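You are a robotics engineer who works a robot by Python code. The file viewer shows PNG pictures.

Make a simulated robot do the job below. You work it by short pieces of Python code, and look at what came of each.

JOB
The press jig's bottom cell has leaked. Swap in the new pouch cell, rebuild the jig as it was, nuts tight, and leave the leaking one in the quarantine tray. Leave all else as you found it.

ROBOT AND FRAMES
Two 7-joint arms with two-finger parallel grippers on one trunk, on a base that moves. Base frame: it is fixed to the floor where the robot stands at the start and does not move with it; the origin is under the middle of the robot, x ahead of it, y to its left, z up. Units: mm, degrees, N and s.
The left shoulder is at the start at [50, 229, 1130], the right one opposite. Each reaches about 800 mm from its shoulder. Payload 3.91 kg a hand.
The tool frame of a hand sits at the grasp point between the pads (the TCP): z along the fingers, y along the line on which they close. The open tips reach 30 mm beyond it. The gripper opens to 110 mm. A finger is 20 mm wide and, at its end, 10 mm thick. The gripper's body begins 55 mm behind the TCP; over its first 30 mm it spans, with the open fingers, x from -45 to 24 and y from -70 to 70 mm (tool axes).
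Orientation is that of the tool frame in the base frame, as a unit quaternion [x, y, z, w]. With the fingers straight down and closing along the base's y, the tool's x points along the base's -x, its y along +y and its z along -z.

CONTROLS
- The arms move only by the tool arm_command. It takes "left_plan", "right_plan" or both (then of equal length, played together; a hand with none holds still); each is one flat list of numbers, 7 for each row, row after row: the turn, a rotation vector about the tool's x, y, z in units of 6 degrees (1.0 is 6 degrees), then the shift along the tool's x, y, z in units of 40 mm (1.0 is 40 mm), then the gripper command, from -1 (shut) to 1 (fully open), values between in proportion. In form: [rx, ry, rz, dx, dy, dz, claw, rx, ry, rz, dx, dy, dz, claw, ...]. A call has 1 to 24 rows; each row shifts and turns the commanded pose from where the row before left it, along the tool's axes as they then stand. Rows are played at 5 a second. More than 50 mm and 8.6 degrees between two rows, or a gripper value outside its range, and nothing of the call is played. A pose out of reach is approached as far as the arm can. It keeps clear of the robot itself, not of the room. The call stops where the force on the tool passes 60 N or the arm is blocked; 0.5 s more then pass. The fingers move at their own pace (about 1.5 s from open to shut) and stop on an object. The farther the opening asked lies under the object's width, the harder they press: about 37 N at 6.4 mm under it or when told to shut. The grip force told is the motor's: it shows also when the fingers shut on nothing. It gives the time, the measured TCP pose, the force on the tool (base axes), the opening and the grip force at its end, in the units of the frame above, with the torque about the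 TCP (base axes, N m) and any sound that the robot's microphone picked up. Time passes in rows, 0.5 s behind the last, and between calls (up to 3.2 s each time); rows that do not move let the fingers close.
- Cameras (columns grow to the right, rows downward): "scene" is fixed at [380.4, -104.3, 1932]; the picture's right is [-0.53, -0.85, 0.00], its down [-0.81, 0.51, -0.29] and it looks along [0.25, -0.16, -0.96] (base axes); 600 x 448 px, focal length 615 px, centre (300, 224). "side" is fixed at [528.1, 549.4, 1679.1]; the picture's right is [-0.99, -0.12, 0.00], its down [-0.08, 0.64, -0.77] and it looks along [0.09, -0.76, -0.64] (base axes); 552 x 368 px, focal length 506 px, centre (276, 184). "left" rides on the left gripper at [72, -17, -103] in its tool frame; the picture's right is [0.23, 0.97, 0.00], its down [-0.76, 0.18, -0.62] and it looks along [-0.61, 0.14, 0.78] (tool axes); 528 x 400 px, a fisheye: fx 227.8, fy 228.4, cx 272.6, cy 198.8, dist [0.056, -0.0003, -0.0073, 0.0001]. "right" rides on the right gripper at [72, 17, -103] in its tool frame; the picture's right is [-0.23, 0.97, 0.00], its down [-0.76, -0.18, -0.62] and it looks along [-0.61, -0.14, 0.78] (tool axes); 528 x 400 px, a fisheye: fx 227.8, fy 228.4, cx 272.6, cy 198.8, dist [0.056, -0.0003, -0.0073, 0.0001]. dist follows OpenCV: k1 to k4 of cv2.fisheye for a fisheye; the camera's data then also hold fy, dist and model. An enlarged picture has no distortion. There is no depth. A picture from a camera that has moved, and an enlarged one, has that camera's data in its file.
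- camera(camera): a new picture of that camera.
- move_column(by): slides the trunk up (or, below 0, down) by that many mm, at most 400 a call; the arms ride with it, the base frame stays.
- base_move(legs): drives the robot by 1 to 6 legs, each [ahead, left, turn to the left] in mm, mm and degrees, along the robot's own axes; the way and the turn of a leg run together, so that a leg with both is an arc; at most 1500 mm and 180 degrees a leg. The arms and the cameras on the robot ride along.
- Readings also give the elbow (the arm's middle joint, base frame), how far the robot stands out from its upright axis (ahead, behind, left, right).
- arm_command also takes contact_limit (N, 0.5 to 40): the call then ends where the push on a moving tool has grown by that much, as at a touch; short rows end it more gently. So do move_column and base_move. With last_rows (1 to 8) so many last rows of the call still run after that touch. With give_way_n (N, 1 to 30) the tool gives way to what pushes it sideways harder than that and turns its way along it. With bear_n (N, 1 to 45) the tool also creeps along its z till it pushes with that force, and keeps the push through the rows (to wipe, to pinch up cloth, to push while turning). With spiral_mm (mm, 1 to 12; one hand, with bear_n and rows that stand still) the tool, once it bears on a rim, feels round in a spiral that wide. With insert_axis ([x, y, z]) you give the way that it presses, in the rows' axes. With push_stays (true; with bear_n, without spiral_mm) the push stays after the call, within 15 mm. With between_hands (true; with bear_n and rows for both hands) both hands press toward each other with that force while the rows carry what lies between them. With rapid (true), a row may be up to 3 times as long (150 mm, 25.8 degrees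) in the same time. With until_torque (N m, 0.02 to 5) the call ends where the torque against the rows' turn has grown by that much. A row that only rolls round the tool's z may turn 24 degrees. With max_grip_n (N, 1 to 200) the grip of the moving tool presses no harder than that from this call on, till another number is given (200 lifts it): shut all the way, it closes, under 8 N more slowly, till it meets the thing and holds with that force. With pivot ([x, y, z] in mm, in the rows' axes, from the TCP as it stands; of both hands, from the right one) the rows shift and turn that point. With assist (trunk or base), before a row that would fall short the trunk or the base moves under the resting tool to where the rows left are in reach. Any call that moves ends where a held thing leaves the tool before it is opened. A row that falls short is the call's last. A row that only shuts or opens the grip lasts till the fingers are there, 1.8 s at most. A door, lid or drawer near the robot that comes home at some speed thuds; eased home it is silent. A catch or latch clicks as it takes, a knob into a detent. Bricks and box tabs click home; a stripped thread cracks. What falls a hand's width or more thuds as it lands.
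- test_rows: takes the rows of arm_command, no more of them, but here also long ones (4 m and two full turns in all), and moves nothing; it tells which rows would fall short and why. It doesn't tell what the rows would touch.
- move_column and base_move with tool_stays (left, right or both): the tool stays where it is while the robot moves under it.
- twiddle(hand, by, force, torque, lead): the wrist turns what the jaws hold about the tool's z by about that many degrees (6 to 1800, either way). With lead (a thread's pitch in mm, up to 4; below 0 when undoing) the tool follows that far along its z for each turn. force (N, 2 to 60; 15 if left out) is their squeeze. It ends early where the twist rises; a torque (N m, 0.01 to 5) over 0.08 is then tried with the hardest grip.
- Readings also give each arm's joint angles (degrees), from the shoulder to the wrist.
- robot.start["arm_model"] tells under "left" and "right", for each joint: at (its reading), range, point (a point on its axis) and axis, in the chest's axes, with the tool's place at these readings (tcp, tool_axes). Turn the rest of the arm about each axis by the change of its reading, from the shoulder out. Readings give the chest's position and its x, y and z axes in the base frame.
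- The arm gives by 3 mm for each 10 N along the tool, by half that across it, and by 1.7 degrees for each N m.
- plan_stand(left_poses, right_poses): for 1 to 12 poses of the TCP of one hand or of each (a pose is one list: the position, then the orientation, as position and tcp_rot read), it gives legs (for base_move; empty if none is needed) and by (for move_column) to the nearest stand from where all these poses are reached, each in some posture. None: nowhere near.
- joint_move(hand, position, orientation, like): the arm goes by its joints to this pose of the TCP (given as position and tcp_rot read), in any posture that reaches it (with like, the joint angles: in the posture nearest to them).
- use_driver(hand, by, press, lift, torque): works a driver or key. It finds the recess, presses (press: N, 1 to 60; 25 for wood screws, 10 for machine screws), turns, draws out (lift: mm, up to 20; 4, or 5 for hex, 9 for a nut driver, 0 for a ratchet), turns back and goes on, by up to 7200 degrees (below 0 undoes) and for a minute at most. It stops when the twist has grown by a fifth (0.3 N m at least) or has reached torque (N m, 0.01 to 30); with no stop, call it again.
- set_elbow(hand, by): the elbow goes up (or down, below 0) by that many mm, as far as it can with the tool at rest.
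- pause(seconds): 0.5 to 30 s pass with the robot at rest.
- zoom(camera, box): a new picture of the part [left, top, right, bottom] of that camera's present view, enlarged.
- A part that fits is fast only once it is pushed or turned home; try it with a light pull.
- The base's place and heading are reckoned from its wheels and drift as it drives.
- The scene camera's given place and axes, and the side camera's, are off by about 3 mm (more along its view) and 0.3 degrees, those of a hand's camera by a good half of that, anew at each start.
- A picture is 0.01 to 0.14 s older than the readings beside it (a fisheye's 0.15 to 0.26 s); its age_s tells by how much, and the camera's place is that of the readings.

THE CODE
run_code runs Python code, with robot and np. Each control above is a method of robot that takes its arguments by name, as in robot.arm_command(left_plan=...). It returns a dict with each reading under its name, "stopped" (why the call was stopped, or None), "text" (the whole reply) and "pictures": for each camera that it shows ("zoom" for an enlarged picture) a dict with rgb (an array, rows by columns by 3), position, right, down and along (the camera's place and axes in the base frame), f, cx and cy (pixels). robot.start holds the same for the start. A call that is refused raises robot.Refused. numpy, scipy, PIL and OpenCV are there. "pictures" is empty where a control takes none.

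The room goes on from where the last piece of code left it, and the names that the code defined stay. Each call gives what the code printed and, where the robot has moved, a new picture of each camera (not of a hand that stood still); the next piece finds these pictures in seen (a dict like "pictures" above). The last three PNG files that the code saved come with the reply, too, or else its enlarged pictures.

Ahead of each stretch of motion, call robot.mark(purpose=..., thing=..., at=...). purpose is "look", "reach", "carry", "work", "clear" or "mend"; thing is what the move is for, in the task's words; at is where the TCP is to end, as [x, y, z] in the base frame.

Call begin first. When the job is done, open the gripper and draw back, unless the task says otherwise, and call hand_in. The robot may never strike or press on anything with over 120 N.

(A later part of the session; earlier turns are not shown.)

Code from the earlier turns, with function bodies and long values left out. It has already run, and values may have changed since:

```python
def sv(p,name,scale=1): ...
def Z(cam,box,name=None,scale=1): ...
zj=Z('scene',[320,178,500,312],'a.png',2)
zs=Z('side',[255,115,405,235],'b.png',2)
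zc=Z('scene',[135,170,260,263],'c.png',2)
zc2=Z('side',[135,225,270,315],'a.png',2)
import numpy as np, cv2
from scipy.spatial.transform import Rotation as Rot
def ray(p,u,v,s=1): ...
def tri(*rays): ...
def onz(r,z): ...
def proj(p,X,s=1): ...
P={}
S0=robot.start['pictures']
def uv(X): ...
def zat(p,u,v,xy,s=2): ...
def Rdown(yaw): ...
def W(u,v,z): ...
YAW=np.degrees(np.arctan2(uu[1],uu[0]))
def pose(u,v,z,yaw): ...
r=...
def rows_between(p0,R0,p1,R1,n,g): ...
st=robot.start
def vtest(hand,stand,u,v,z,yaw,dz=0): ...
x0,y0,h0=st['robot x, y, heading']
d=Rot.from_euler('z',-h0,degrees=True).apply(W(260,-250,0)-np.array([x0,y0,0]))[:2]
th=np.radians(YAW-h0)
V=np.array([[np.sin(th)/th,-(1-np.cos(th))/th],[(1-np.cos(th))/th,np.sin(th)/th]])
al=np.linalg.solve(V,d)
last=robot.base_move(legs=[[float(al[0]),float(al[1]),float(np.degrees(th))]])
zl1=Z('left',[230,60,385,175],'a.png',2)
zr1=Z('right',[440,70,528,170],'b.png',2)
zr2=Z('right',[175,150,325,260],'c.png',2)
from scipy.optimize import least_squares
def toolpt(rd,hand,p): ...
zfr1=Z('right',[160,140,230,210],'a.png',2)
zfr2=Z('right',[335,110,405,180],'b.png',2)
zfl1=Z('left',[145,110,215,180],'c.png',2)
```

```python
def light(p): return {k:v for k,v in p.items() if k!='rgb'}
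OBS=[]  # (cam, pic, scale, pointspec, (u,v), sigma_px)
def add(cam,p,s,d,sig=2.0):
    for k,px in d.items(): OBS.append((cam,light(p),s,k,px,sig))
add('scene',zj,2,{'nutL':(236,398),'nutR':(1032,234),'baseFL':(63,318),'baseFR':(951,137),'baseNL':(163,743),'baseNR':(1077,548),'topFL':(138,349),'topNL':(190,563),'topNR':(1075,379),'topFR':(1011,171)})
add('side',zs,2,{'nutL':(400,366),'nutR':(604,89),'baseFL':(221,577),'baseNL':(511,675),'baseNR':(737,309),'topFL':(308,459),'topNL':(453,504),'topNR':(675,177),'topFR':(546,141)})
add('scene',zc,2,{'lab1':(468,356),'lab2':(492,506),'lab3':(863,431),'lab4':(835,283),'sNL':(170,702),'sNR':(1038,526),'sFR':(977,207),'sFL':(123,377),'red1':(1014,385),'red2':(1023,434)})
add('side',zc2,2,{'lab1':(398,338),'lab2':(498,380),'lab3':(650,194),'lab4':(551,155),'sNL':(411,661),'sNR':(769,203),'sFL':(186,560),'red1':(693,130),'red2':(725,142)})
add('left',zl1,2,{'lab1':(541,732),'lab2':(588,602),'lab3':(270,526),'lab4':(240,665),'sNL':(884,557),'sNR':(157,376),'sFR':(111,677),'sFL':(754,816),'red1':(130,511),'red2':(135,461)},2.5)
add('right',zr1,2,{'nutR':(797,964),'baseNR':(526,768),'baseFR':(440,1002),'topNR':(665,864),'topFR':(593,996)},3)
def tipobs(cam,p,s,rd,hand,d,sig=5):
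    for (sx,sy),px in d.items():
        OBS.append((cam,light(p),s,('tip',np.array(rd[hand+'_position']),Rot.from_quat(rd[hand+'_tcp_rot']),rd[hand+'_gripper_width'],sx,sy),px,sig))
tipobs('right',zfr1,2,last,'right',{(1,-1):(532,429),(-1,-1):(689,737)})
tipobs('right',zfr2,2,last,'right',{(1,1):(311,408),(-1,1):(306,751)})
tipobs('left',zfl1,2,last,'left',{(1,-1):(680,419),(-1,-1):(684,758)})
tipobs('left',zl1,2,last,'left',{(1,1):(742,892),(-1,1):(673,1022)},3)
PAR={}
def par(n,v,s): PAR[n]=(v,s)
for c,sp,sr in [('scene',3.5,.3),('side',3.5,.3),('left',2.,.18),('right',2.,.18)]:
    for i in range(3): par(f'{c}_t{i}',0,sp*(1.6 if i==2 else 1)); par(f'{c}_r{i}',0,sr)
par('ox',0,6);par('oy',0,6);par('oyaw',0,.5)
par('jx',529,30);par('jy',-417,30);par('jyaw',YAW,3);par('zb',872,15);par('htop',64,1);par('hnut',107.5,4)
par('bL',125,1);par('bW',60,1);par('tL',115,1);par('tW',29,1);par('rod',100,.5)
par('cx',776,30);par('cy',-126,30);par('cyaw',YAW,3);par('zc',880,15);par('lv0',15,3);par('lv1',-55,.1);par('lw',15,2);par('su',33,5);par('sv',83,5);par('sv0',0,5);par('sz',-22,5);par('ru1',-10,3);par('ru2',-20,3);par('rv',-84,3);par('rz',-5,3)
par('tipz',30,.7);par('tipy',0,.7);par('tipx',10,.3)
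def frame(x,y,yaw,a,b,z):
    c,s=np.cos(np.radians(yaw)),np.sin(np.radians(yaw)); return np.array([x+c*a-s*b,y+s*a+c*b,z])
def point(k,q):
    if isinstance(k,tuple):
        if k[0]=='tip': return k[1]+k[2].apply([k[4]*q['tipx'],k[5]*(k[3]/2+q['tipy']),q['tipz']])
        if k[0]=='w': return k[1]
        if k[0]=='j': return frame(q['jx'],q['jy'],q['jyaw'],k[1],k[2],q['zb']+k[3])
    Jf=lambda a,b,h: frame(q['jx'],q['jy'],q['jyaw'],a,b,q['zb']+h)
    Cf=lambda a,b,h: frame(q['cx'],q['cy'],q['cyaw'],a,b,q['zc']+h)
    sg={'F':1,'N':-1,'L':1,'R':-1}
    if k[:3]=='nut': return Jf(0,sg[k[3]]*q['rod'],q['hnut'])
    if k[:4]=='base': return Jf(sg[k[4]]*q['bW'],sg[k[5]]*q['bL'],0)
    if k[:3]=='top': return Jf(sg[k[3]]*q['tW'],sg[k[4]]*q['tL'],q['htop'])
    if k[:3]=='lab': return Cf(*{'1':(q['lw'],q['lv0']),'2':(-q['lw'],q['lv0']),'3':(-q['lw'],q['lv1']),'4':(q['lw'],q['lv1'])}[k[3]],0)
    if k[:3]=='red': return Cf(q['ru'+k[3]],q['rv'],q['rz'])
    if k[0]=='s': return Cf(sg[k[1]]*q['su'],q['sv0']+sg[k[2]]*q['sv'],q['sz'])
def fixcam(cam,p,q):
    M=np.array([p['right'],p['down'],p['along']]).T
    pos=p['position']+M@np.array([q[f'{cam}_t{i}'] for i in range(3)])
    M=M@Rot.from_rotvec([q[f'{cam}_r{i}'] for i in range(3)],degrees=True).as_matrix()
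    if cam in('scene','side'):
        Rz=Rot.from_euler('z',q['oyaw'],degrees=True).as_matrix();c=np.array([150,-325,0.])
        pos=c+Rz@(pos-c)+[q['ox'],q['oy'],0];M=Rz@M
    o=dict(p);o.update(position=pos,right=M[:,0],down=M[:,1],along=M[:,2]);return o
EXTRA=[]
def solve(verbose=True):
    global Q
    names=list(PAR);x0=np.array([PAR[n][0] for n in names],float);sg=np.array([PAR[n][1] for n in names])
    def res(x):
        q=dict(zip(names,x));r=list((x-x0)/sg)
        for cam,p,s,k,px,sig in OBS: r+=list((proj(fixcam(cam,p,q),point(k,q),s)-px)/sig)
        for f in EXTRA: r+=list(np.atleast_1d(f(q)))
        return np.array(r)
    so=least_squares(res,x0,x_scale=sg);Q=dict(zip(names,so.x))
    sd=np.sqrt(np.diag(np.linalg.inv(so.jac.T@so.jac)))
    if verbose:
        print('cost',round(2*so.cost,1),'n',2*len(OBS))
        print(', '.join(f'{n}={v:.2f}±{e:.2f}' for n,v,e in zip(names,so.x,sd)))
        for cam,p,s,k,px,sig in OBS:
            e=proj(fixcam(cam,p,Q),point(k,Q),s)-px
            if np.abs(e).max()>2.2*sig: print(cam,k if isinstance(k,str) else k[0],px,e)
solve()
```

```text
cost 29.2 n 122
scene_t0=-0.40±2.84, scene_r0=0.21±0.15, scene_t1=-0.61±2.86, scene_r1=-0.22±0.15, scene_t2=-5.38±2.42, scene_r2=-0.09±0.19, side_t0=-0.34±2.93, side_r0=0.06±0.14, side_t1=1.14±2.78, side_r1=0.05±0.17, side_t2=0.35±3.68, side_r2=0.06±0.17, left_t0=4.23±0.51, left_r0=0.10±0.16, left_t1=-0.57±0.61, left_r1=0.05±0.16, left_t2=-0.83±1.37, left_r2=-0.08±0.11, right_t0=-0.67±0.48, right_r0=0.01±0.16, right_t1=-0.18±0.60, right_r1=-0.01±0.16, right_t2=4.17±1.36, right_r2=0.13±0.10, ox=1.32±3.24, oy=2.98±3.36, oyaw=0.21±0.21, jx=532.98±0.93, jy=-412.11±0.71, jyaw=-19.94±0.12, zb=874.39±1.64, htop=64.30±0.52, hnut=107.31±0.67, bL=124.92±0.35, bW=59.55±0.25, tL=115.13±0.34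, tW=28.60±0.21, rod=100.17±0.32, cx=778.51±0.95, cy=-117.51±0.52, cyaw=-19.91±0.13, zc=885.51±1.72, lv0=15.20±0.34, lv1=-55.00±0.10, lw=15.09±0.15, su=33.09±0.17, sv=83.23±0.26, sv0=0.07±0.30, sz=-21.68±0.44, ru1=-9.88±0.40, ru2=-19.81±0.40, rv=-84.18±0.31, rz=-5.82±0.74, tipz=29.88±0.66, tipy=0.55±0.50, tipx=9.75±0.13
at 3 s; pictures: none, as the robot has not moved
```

```python
JX,JY,JYAW=Q['jx'],Q['jy'],Q['jyaw']
def JF(a,b,z): return frame(JX,JY,JYAW,a,b,z)
def toJ(X):
    d=Rot.from_euler('z',-JYAW,degrees=True).apply([X[0]-JX,X[1]-JY,0]);return np.array([d[0],d[1],X[2]])
def RJ(yaw): return Rdown(JYAW+yaw)
def G(w): return float(np.clip(w/55.-1,-1,1))
CMD={h:[np.array(last[h+'_position'],float),Rot.from_quat(last[h+'_tcp_rot']),110.] for h in('left','right')}
def sync(h): CMD[h][0]=np.array(last[h+'_position'],float);CMD[h][1]=Rot.from_quat(last[h+'_tcp_rot'])
def torows(h,poses):
    p,R,_=CMD[h];rows=[]
    for pn,Rn,w in poses:
        rows+=list(np.degrees((R.inv()*Rn).as_rotvec())/6)+list(R.inv().apply(pn-p)/40)+[G(w)];p,R=pn,Rn
    return [float(x) for x in rows]
def path(h,pts,R1=None,w=None,vmax=42,acc=14,blend=25,n=None,rspan=(0,1),wspan=(0,.6),v0=0,v1=0,slow=None):
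    """polyline with rounded corners and eased speed; slow=(len at start, len at end, speed)"""
    p0,R0,w0=CMD[h];R1=R0 if R1 is None else R1;w=w0 if w is None else w
    Pn=[p0]+[np.array(p,float) for p in pts];D=[Pn[0]]
    bl=blend if hasattr(blend,'__len__') else [blend]*len(pts)
    for i in range(1,len(Pn)-1):
        a,b,c=Pn[i-1],Pn[i],Pn[i+1];la,lc=np.linalg.norm(b-a),np.linalg.norm(c-b)
        s=b+(a-b)/la*min(bl[i-1],la*(.95 if i==1 else .5));e=b+(c-b)/lc*min(bl[i-1],lc*(.95 if i==len(Pn)-2 else .5))
        D+=list(np.linspace(D[-1],s,30))[1:]+[(1-t)**2*s+2*t*(1-t)*b+t*t*e for t in np.linspace(0,1,30)[1:]]
    D+=list(np.linspace(D[-1],Pn[-1],30))[1:];D=np.array(D)
    S=np.r_[0,np.cumsum(np.linalg.norm(np.diff(D,axis=0),axis=1))];L=S[-1]
    ss=np.linspace(0,L,600);D=np.stack([np.interp(ss,S,D[:,k]) for k in range(3)],1)
    T=np.gradient(D,ss,axis=0);kap=np.linalg.norm(np.gradient(T,ss,axis=0),axis=1)
    v=np.minimum(vmax,np.sqrt(1.6*acc/np.maximum(kap,1e-6)))
    if slow: v=np.where((ss<slow[0])|(ss>L-slow[1]),np.minimum(v,slow[2]),v)
    v[0]=max(v0,.5);v[-1]=max(v1,.5);ds=ss[1]
    for i in range(1,600): v[i]=min(v[i],np.sqrt(v[i-1]**2+2*acc*ds))
    for i in range(598,-1,-1): v[i]=min(v[i],np.sqrt(v[i+1]**2+2*acc*ds))
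    tt=np.r_[0,np.cumsum(2*ds/(v[1:]+v[:-1]))]
    rv=(R0.inv()*R1).as_rotvec();ang=np.degrees(np.linalg.norm(rv))
    N=max(int(np.ceil(tt[-1])),int(np.ceil(ang/8.3*1.18/(rspan[1]-rspan[0]))),n or 1)
    def ease(x):
        x=float(np.clip(x,0,1));k=.15
        return x*x/(2*k*(1-k)) if x<k else (1-(1-x)**2/(2*k*(1-k)) if x>1-k else (x-k/2)/(1-k))
    out=[]
    for i in range(1,N+1):
        f=i/N;s=np.interp(f*tt[-1],tt,ss)
        out.append((np.array([np.interp(s,ss,D[:,k]) for k in range(3)]),R0*Rot.from_rotvec(rv*ease((f-rspan[0])/(rspan[1]-rspan[0]))),w0+(w-w0)*float(np.clip((f-wspan[0])/(wspan[1]-wspan[0]),0,1))))
    return out
def hold(h,w=None,n=1): return [(CMD[h][0],CMD[h][1],CMD[h][2] if w is None else w)]*n
def report(h,r=None):
    r=r or last;p=np.array(r[h+'_position']);R=Rot.from_quat(r[h+'_tcp_rot'])
    Rz=Rot.from_euler('z',-JYAW,degrees=True)
    f=lambda x,n=1: np.array2string(np.array(x),precision=n,suppress_small=True)
    print(f"[{h} t={r['clock']}] J={f(toJ(p))} meas-cmd={f(Rz.apply(p-CMD[h][0]))} drot={f(Rz.apply(np.degrees((R*CMD[h][1].inv()).as_rotvec())),2)} F={f(Rz.apply(r[h+'_force']))} T={f(Rz.apply(r[h+'_ft_torque']),2)} w={r[h+'_gripper_width']} gf={r[h+'_grip_force']} stop={r['stopped']}")
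    ex=[l for l in r['text'].split('\n') if not l.startswith(('clock','left_','right_','trunk travel','robot x','stands out','chest'))]
    if ex: print('   ',' | '.join(ex))
def play(h,poses,quiet=False,**kw):
    global last
    assert len(poses)<=24,len(poses)
    last=robot.arm_command(**{h+'_plan':torows(h,poses)},**kw)
    CMD[h]=[poses[-1][0].copy(),poses[-1][1],poses[-1][2]]
    if not quiet: report(h)
    return last
def test(h,poses): return robot.test_rows(**{h+'_plan':torows(h,poses)})['text']
def mark(pu,th,at): robot.mark(purpose=pu,thing=th,at=[round(float(a),1) for a in at])
ps=path('right',[JF(0,-100,1069),JF(0,-100,1030)],RJ(-90),w=50,blend=60,rspan=(0,.92))
print(len(ps),test('right',ps))
mark('reach','right nut',JF(0,-100,1000))
play('right',ps);print(last['right_joint angles'],last['right_tcp_rot'],last['right_position'],last['chest position'])
```

```text
14 every row is in reach
[right t=6.5] J=[   1.2 -100.8 1030.6] meas-cmd=[ 1.2 -0.8  0.6] drot=[-0.09  0.07 -0.01] F=[ 0.7 -0.4 -0.5] T=[-0.02 -0.02 -0.03] w=50.2 gf=0.1 stop=None
    right joints allow a turn about the tool's z of: [220.0, -160.0]
[102.5, 25.4, -87.1, 107.0, -76.7, 94.7, -7.9] [0.819, 0.574, -0.001, 0.0] [499.7, -507.3, 1030.6] [150.3, -323.9, 1128.9]
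at 6 s; pictures: scene, right, side
```

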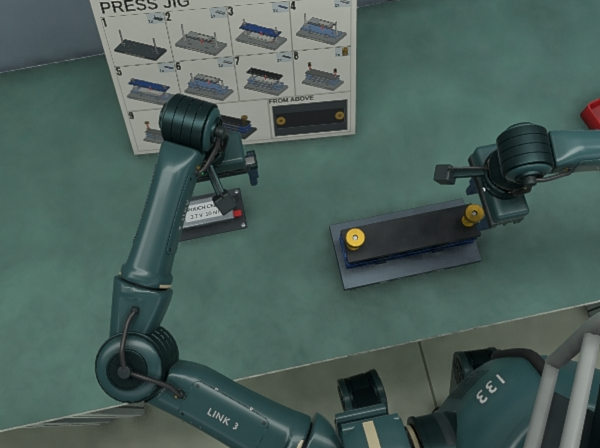

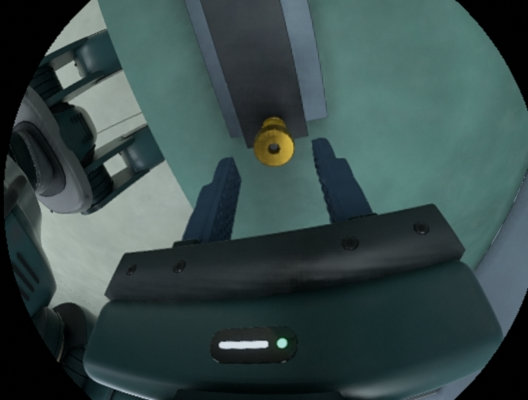

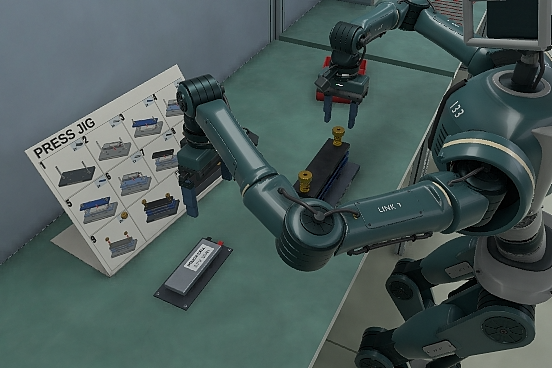

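```python
rdA=last
zA1=Z('right',[205,90,345,200],'a.png',2)
zA2=Z('side',[295,95,387,156],'b.png',2)
zA3=Z('scene',[430,160,530,235],'c.png',2)
def cam(c,p): return fixcam(c,p,Q)
for k in ['nutR','baseNR','baseFR','topNR','topFR']: print(k,proj(cam('right',zA1),point(k,Q),2))
for sx,sy in [(1,-1),(-1,-1),(1,1),(-1,1)]:
    X=point(('tip',np.array(last['right_position']),Rot.from_quat(last['right_tcp_rot']),last['right_gripper_width'],sx,sy),Q)
    print(sx,sy,proj(cam('right',zA1),X,2),proj(cam('side',zA2),X,2),proj(cam('scene',zA3),X,2))
```

```text
nutR [502.6 593.6]
baseNR [199.6 510.7]
baseFR [901.8 348.9]
topNR [319.6 592.1]
topFR [749.6 497.5]
1 -1 [219.1 656. ] [627.8 391.5] [563.3 770. ]
-1 -1 [286.2 826.7] [661.7 344.2] [704.  740.8]
1 1 [777.3 535.2] [392.2 329.3] [452.8 415.9]
-1 1 [803.  724.1] [428.2 283.4] [591.5 387.5]
at 6 s; pictures: a.png, b.png, c.png
```

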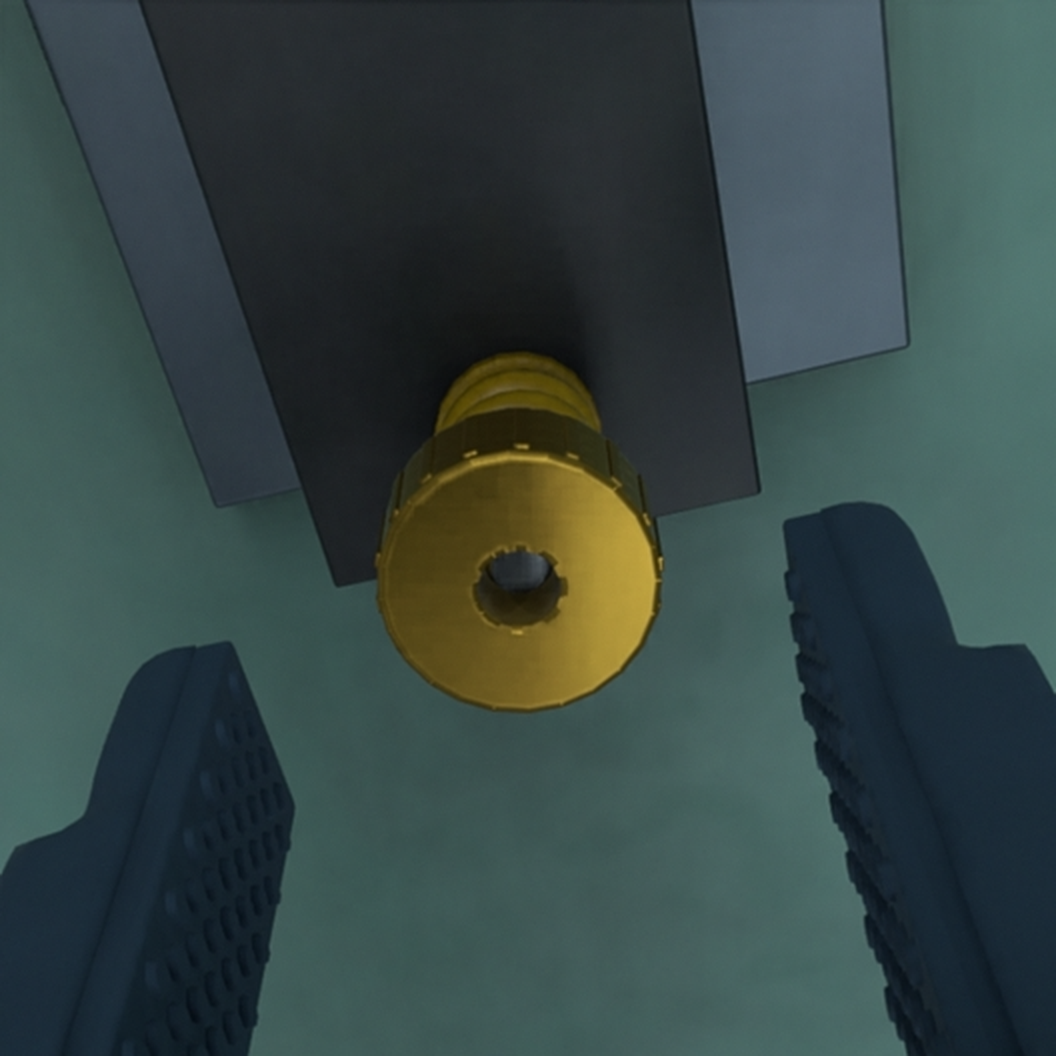

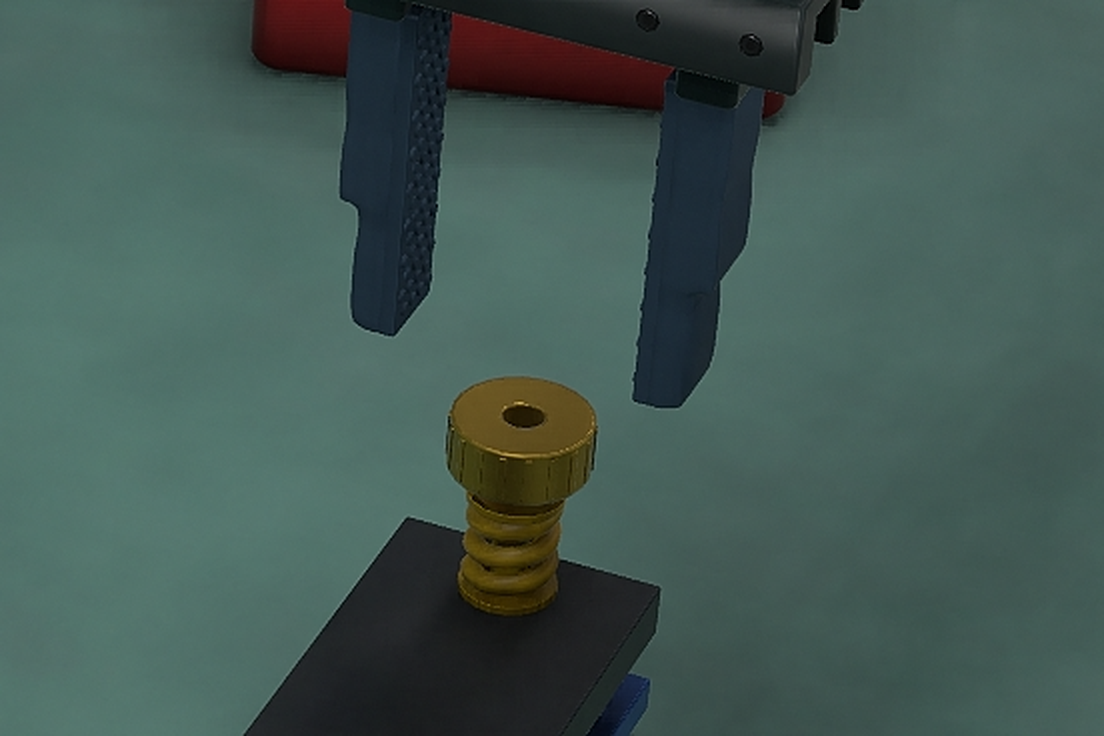

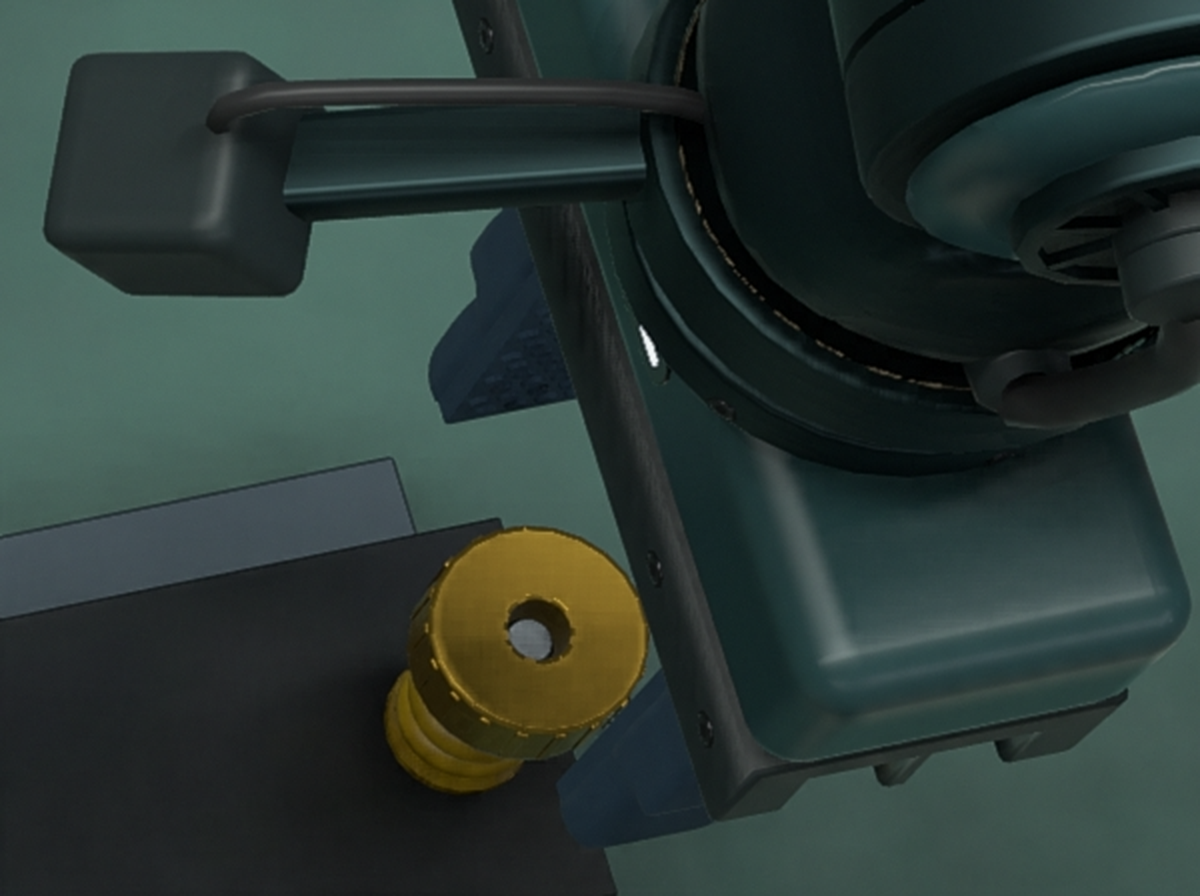

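```python
np.set_printoptions(precision=2,suppress=True,linewidth=160)
def camtool(p,rd,h):
    R=Rot.from_quat(rd[h+'_tcp_rot']);return R.inv().apply(p['position']-np.array(rd[h+'_position'])),R.inv().apply(p['along'])*100,R.inv().apply(p['right'])*100
print(camtool(S0['right'],st,'right'));print(camtool(S0['left'],st,'left'))
print(camtool(zA1,rdA,'right'));print(camtool(rdA['pictures']['right'],rdA,'right'));print(camtool(seen['right'],rdA,'right'))
for o in OBS:
    if isinstance(o[3],tuple) and o[3][4]==1:
        R=o[3][2];print(o[0],R.inv().apply(o[1]['position']-o[3][1]),R.inv().apply(o[1]['along'])*100)
r=robot.camera(camera='right');print(r.keys());print(r['text']);print(r['pictures']['right']['position'],zA1['position'])
```

```text
(array([  73.8,   16. , -103.5]), array([-60.65, -14.22,  78.22]), array([-22.67,  97.39,   0.11]))
(array([  70.94,  -16.25, -102.79]), array([-60.88,  13.72,  78.14]), array([22.43, 97.44,  0.38]))
(array([  73.46,   17.2 , -101.44]), array([-60.68, -14.21,  78.22]), array([-22.72,  97.39,   0.08]))
Traceback (most recent call last):
  File "code16", line 6, in <module>
    print(camtool(zA1,rdA,'right'));print(camtool(rdA['pictures']['right'],rdA,'right'));print(camtool(seen['right'],rdA,'right'))
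                                                  ~~~~~~~~~~~~~~~^^^^^^^^^
KeyError: 'right'
at 6 s; pictures: none, as the robot has not moved
```

```python
print(camtool(seen['right'],rdA,'right'))
for o in OBS:
    if isinstance(o[3],tuple) and o[3][4]==1:
        R=o[3][2];print(o[0],R.inv().apply(o[1]['position']-o[3][1]),R.inv().apply(o[1]['along'])*100)
r=robot.camera(camera='right');print(r.keys());print(r['text']);print(r['pictures']['right']['position'],zA1['position'],seen['right']['position'])
AM=robot.start['arm_model']
def fk(h,rd):
    m=AM[h];p=np.array(m['tcp']);R=Rot.from_matrix(np.array(m['tool_axes']).T)
    dq=np.array(rd[h+'_joint angles'])-np.array(m['at'])
    for i in range(6,-1,-1):
        ax=np.array(m['axis'][i]);Ri=Rot.from_rotvec(ax/np.linalg.norm(ax)*dq[i],degrees=True);c=np.array(m['point'][i])
        p=c+Ri.apply(p-c);R=Ri*R
    C=Rot.from_matrix(np.array(rd['chest axes']).T)
    return np.array(rd['chest position'])+C.apply(p),C*R
def camtcp(p,h):
    s=1 if h=='right' else -1
    M=np.array([p['right'],p['down'],p['along']]).T
    N=np.array([[-.2272*s,.9738,0],[-.7617,-.1777*s,-.623],[-.6067,-.1416*s,.7822]]).T
    R=Rot.from_matrix(M@N.T);return p['position']-R.apply([72,17*s,-103]),R
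print('fk',toJ(fk('right',rdA)[0]),'read',toJ(rdA['right_position']),'cam',toJ(camtcp(zA1,'right')[0]),'cmd',toJ(CMD['right'][0]))
print(rdA['text'])
```

```text
(array([  73.46,   17.2 , -101.44]), array([-60.68, -14.21,  78.22]), array([-22.72,  97.39,   0.08]))
right [  73.62   16.61 -104.5 ] [-60.7  -14.34  78.17]
right [  73.62   16.61 -104.5 ] [-60.7  -14.34  78.17]
left [  70.45  -18.75 -102.15] [-60.57  14.01  78.32]
left [  70.45  -18.75 -102.15] [-60.57  14.01  78.32]
dict_keys(['stopped', 'text', 'taken', 'pictures'])
taken
[ 541.1 -444.  1131.9] [ 541.1 -444.  1131.9] [ 541.1 -444.  1131.9]
fk [   0.01 -100.78 1030.52] read [   1.17 -100.83 1030.6 ] cam [   1.3   -99.37 1029.05] cmd [   0. -100. 1030.]
clock: 6.5
left_position: [741.3, -164.8, 1065.9]
left_tcp_rot: [0.175, 0.985, 0.0, 0.001]
left_force: [-0.6, 0.4, 0.2]
left_ft_torque: [-0.01, 0.0, -0.01]
left_gripper_width: 109.9
left_grip_force: 0.1
left_joint angles: [97.6, 55.4, -78.0, 83.7, -87.6, 108.6, -150.9]
left_elbow: [540.1, 39.0, 1156.8]
right_position: [499.7, -507.3, 1030.6]
right_tcp_rot: [0.819, 0.574, -0.001, 0.0]
right_force: [0.5, -0.6, -0.5]
right_ft_torque: [-0.03, -0.01, -0.03]
right_gripper_width: 50.2
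right_grip_force: 0.1
right_joint angles: [102.5, 25.4, -87.1, 107.0, -76.7, 94.7, -7.9]
right_elbow: [344.2, -762.1, 1192.2]
right joints allow a turn about the tool's z of: [220.0, -160.0]
trunk travel left (down, up): [-350.0, 153.0]
robot x, y, heading: [151.9, -324.9, -20.2]
stands out: [544.0, 295.0, 537.0, 399.0]
chest position: [150.3, -323.9, 1128.9]
chest axes: [[0.9381, -0.3463, 0.0], [0.3463, 0.9381, 0.0], [0.0, 0.0, 1.0]]
at 6 s; pictures: none, as the robot has not moved
```

```python
VIEWS={}
def view(name,rd,h,s=.45):
    VIEWS[name]=(np.array(rd[h+'_position'],float),Rot.from_quat(rd[h+'_tcp_rot']),rd[h+'_gripper_width'],h)
    for i in range(3): par(f'V{name}_t{i}',0,s);par(f'V{name}_r{i}',0,.08)
def vpose(name,q):
    p,R,w,h=VIEWS[name]
    return p+[q[f'V{name}_t{i}'] for i in range(3)],Rot.from_rotvec([q[f'V{name}_r{i}'] for i in range(3)],degrees=True)*R
def handcam(h,p,pos,R,q):
    s=1 if h=='right' else -1
    N=Rot.from_matrix(np.array([[-.2272*s,.9738,0],[-.7617,-.1777*s,-.623],[-.6067,-.1416*s,.7822]]).T)
    M=(R*N*Rot.from_rotvec([q[f'{h}_r{i}'] for i in range(3)],degrees=True)).as_matrix()
    o=dict(p);o.update(position=pos+R.apply(np.array([72,17*s,-103.])+[q[f'{h}_t{i}'] for i in range(3)]),right=M[:,0],down=M[:,1],along=M[:,2]);return o
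_fix0=fixcam;_point0=point
def fixcam(c,p,q):
    if c in('scene','side'): return _fix0(c,p,q)
    return handcam(VIEWS[c][3],p,*vpose(c,q),q)
def point(k,q):
    if isinstance(k,tuple) and k[0]=='vt':
        p,R=vpose(k[1],q);return p+R.apply([k[2]*q['tipx'],k[3]*(VIEWS[k[1]][2]/2+q['tipy']),q['tipz']])
    return _point0(k,q)
for h in('left','right'):
    for i in range(3): par(f'{h}_t{i}',0,2.5);par(f'{h}_r{i}',0,.22)
new=[]
for c,p,s,k,px,sig in OBS:
    if c in('left','right'):
        c=c[0]+'0'
        if isinstance(k,tuple):
            VIEWS[c]=(k[1],k[2],k[3],'left' if c[0]=='l' else 'right');k=('vt',c,k[4],k[5])
    new.append((c,p,s,k,px,sig))
OBS[:]=new
for c in('l0','r0'):
    for i in range(3): par(f'V{c}_t{i}',0,.5);par(f'V{c}_r{i}',0,.08)
view('A',rdA,'right')
add('A',zA1,2,{'nutR':(520,589),'baseNR':(217,507),'baseFR':(909,346),'topNR':(336,587),'topFR':(760,492)},2)
add('A',zA1,2,{('vt','A',1,-1):(233,640),('vt','A',-1,-1):(296,806),('vt','A',1,1):(783,520)},3)
add('side',zA2,2,{'nutR':(523,415),'topFR':(408,517),'topNR':(660,588)},2)
add('side',zA2,2,{('vt','A',1,-1):(632,402),('vt','A',1,1):(394,336),('vt','A',-1,1):(430,291)},3)
add('scene',zA3,2,{'nutR':(540,629),'baseFR':(393,458),'topFR':(500,518)},2)
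add('scene',zA3,2,{('vt','A',1,1):(446,424)},3)
solve()
print(toJ(vpose('A',Q)[0]),toJ(point('nutR',Q)),toJ(point('nutL',Q)))
# nut height: bottom of knurl in side close-up
cs=cam('side',zA2);N_=point('nutR',Q)
dirc=(cs['position']-N_)[:2];dirc/=np.linalg.norm(dirc)
f=lambda px,r: zat(cs,*px,N_[:2]+dirc*r)
print('nut dia',np.linalg.norm(onz(ray(cs,447,430,2),N_[2]-2)-onz(ray(cs,597,430,2),N_[2]-2)))
print('rim top',f((522,456),15),'knurl bottom',f((519,504),15),'spring top',f((517,516),10),'spring bottom',f((508,615),10))
```

```text
cost 31.5 n 158
scene_t0=-0.26±2.75, scene_r0=0.18±0.12, scene_t1=-0.87±2.75, scene_r1=-0.24±0.13, scene_t2=-5.39±1.93, scene_r2=-0.12±0.18, side_t0=-0.27±2.87, side_r0=0.04±0.13, side_t1=0.42±2.63, side_r1=0.06±0.16, side_t2=0.01±3.36, side_r2=0.00±0.16, left_t0=0.97±0.57, left_r0=0.10±0.19, left_t1=2.13±0.59, left_r1=-0.04±0.19, left_t2=0.14±0.83, left_r2=-0.06±0.11, right_t0=-0.16±0.46, right_r0=-0.09±0.14, right_t1=-1.45±0.34, right_r1=-0.14±0.11, right_t2=1.30±0.81, right_r2=0.11±0.08, ox=1.66±3.05, oy=1.18±3.17, oyaw=0.31±0.20, jx=533.22±0.42, jy=-412.69±0.45, jyaw=-19.81±0.10, zb=875.41±0.99, htop=64.36±0.45, hnut=107.63±0.55, bL=124.86±0.30, bW=59.35±0.19, tL=115.00±0.27, tW=28.57±0.13, rod=100.19±0.25, cx=777.96±0.84, cy=-117.79±0.71, cyaw=-19.80±0.13, zc=886.33±1.30, lv0=15.13±0.33, lv1=-55.00±0.10, lw=15.08±0.14, su=33.06±0.17, sv=83.15±0.24, sv0=0.01±0.30, sz=-21.70±0.43, ru1=-9.91±0.40, ru2=-19.83±0.39, rv=-84.14±0.31, rz=-5.72±0.72, tipz=29.99±0.65, tipy=0.81±0.18, tipx=9.78±0.09, Vl0_t0=-0.19±0.47, Vl0_r0=-0.01±0.08, Vl0_t1=-0.09±0.47, Vl0_r1=0.01±0.08, Vl0_t2=-0.14±0.47, Vl0_r2=-0.02±0.08, Vr0_t0=0.33±0.47, Vr0_r0=0.01±0.08, Vr0_t1=-0.21±0.47, Vr0_r1=-0.02±0.08, Vr0_t2=0.19±0.47, Vr0_r2=-0.06±0.07, VA_t0=-0.12±0.41, VA_r0=0.01±0.08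, VA_t1=0.23±0.40, VA_r1=0.01±0.07, VA_t2=-0.08±0.42, VA_r2=0.00±0.08
[   0.98 -100.65 1030.52] [   0.64 -100.65  983.04] [  0.19  99.72 983.04]
nut dia 30.938461605825474
rim top 983.3071346783636 knurl bottom 971.505124926177 spring top 965.1083672787331 spring bottom 940.0522175442038
at 6 s; pictures: none, as the robot has not moved
```

```python
ps=path('right',[JF(-.35,-100,999)],w=38,wspan=(0,1),acc=10)
mark('reach','right nut',ps[-1][0])
ps+= [(ps[-1][0],ps[-1][1],0)]*1+[(ps[-1][0],ps[-1][1],0)]*2
play('right',ps,max_grip_n=25)
zB=Z('right',[205,100,345,210],'a.png',2);rdB=last
_=Z('side',[295,95,387,156],'b.png',2)
```

```text
[right t=8.8] J=[   0.9 -102.   998.2] meas-cmd=[ 1.3 -2.  -0.8] drot=[-0.19  0.13  0.24] F=[-2.7  0.6  0.3] T=[-0.01 -0.04  0.02] w=29.0 gf=21.2 stop=None
    right joints allow a turn about the tool's z of: [180.0, -160.0]
at 9 s; pictures: scene, right, side, a.png, b.png
```

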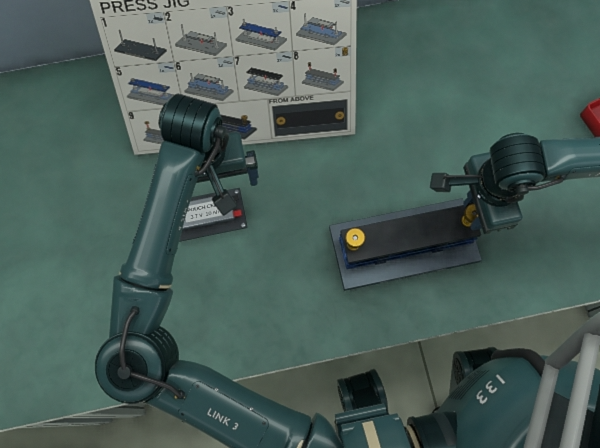

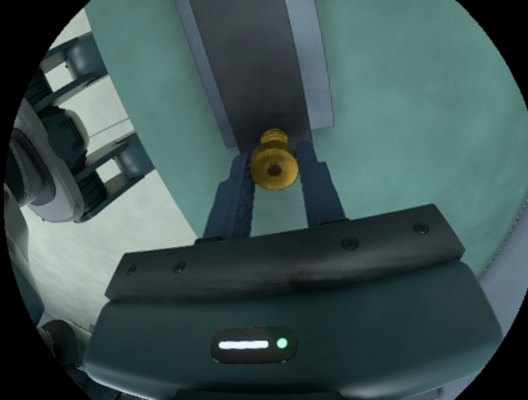

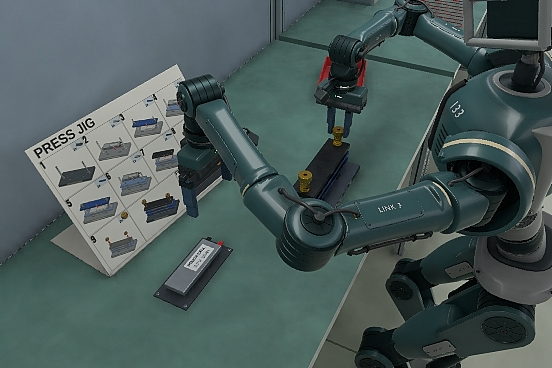

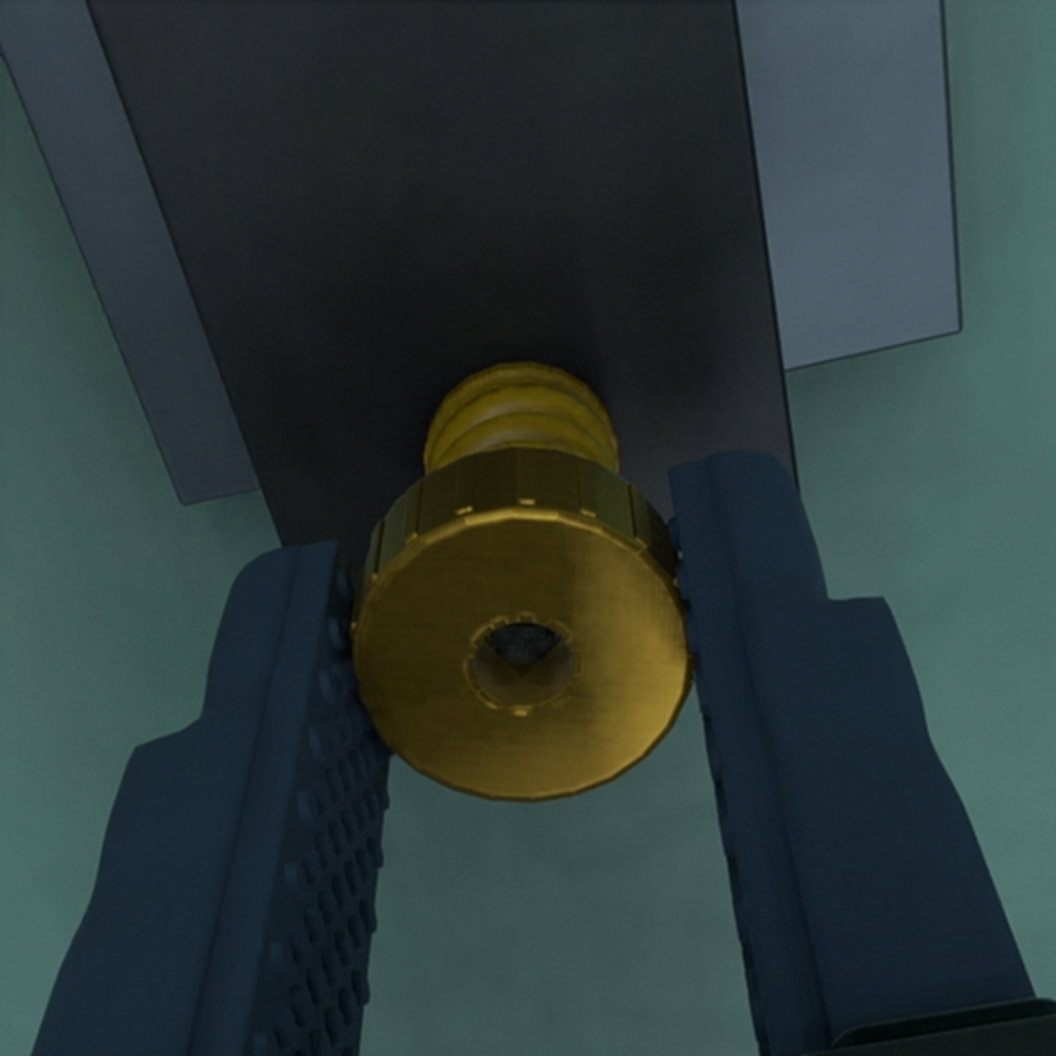

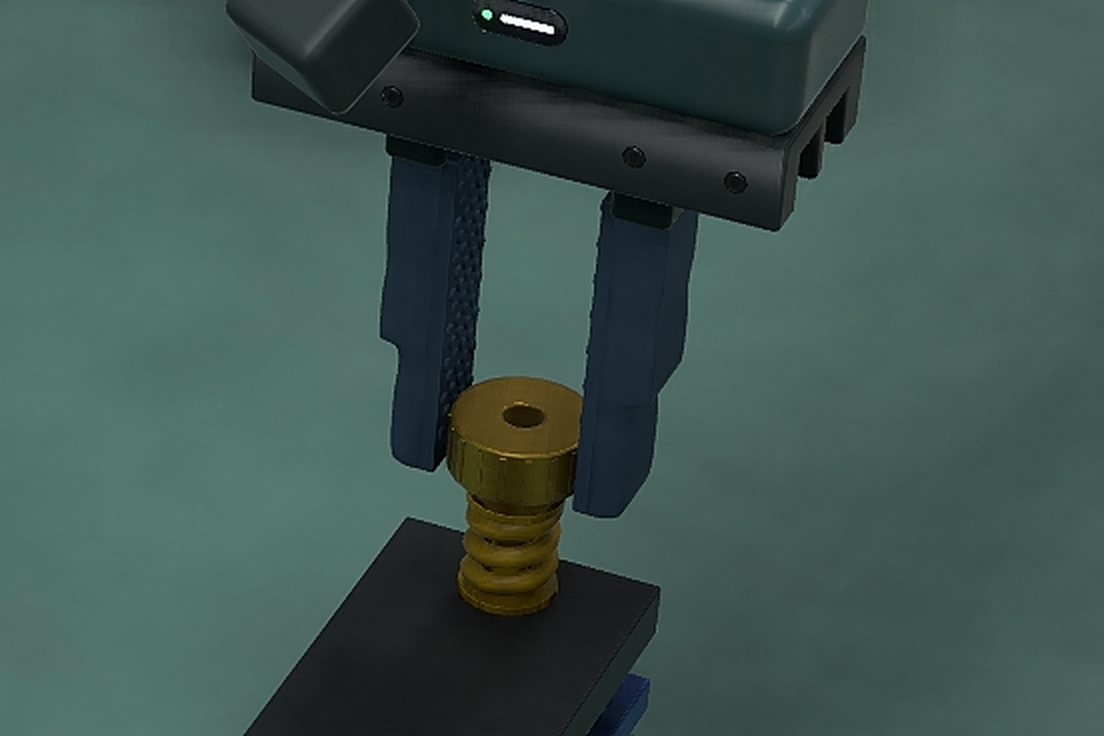

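```python
view('B',rdB,'right',.7)
add('B',zB,2,{'nutR':(522,664),'baseNR':(181,505),'baseFR':(962,331)},2)
add('B',zB,2,{('vt','B',1,-1):(337,540),('vt','B',1,1):(667,467)},3)
add('side',_,2,{('vt','B',1,-1):(573,511),('vt','B',1,1):(433,471)},3)
solve(False)
print('A',toJ(vpose('A',Q)[0]),'B',toJ(vpose('B',Q)[0]),'nuts',toJ(point('nutR',Q)),toJ(point('nutL',Q)))
print('fk',toJ(fk('right',rdB)[0]),'read',toJ(rdB['right_position']),'cam',toJ(camtcp(zB,'right')[0]),'cmd',toJ(CMD['right'][0]))
```

```text
A [   1.06 -100.7  1030.34] B [   0.78 -101.88  998.75] nuts [   0.72 -100.79  982.63] [  0.24  99.67 982.63]
fk [  -0.45 -102.    999.26] read [   0.95 -101.98  998.2 ] cam [   0.53 -100.68  998.86] cmd [  -0.35 -100.    999.  ]
at 9 s; pictures: none, as the robot has not moved
```

```python
mark('work','right nut',JF(0,-100,1000))
last=robot.twiddle(hand='right',by=-360,force=25,torque=1.0,lead=-1.25)
report('right');print(last['right_joint angles'])
zC=Z('right',[205,100,345,210],'a.png',2);rdC=last
zC2=Z('side',[295,95,387,156],'b.png',2)
```

```text
[right t=42.4] J=[   0.9 -101.6  998.7] meas-cmd=[ 1.3 -1.6 -0.3] drot=[ 0.07  0.09 -0.01] F=[ 0.1 -0.1  0. ] T=[-0.01  0.01  0.  ] w=45.2 gf=0.0 stop=None
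    fingers rolled: -360.0 | strokes: 4
[91.9, 25.4, -80.7, 108.6, -85.0, 98.9, -6.6]
at 42 s; pictures: scene, right, side, a.png, b.png
```

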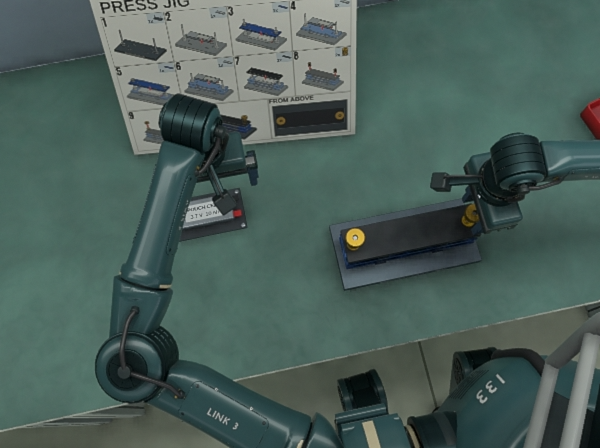

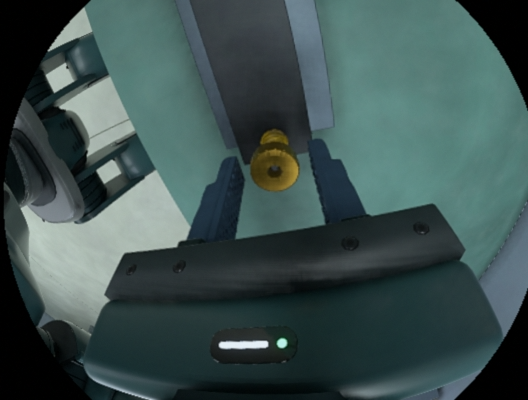

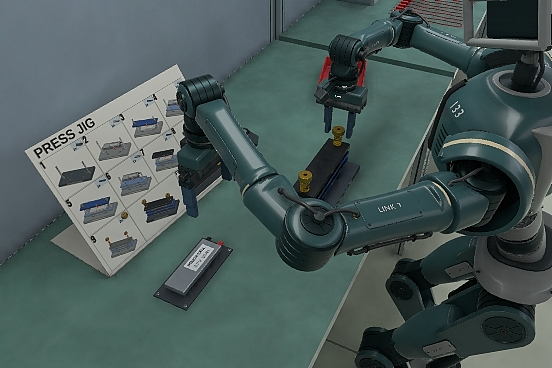

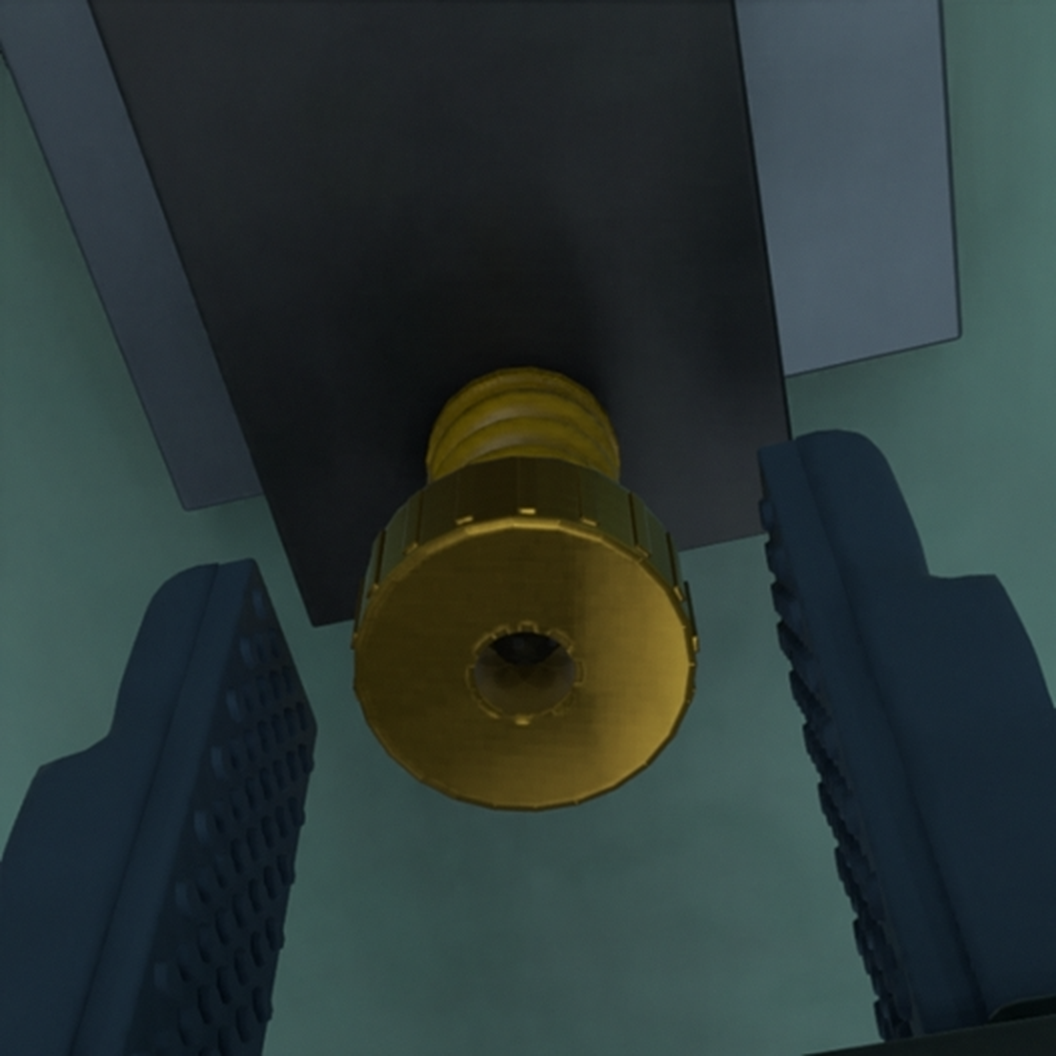

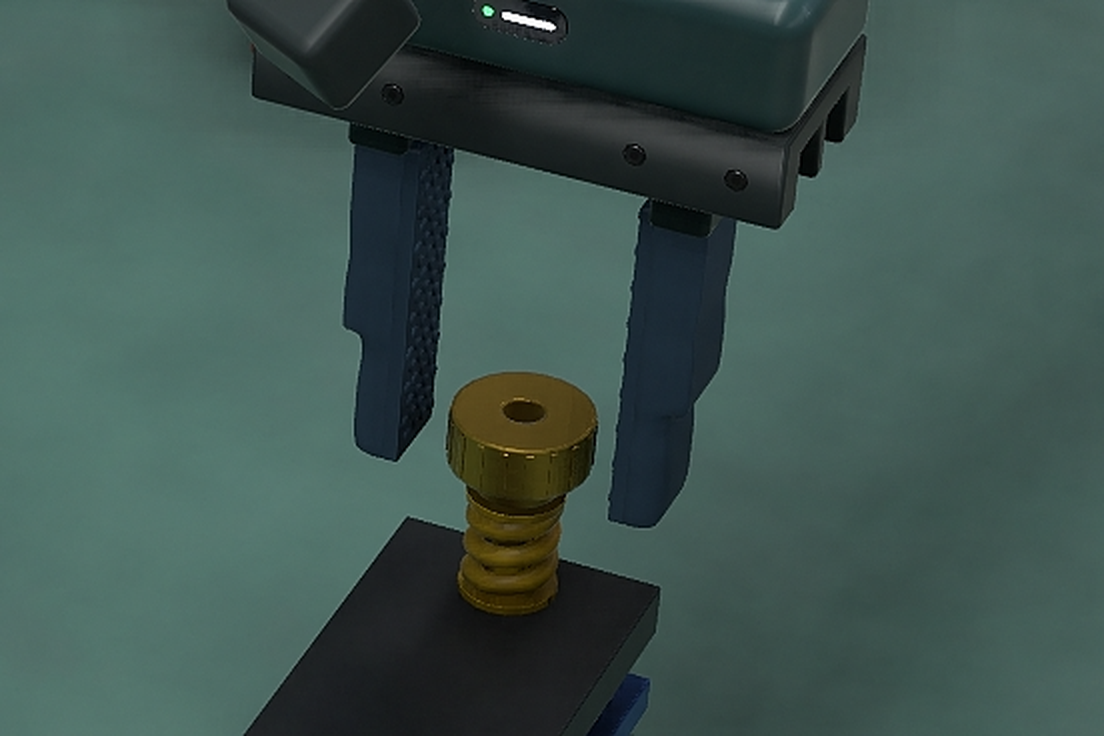

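```python
import time;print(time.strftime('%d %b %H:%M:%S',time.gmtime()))
mark('work','right nut',JF(0,-100,1005))
last=robot.twiddle(hand='right',by=-1800,force=20,torque=1.0,lead=-1.25)
report('right');print(last['right_joint angles'])
zC=Z('right',[205,100,345,210],'a.png',2);rdC=last
zC2=Z('side',[295,95,387,156],'b.png',2)
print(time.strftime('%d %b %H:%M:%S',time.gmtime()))
```

```text
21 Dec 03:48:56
[right t=105.1] J=[   0.7 -101.8 1002.4] meas-cmd=[ 1.  -1.8  3.4] drot=[ -0.52   0.55 139.84] F=[ 0.  -0.9  0.4] T=[-0.02  0.02 -0.04] w=45.4 gf=0.0 stop=None
    fingers rolled: -860.0 | strokes: 6
[88.5, 24.9, -78.9, 109.1, -88.2, 100.8, -145.9]
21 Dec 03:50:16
at 105 s; pictures: scene, right, side, a.png, b.png
```

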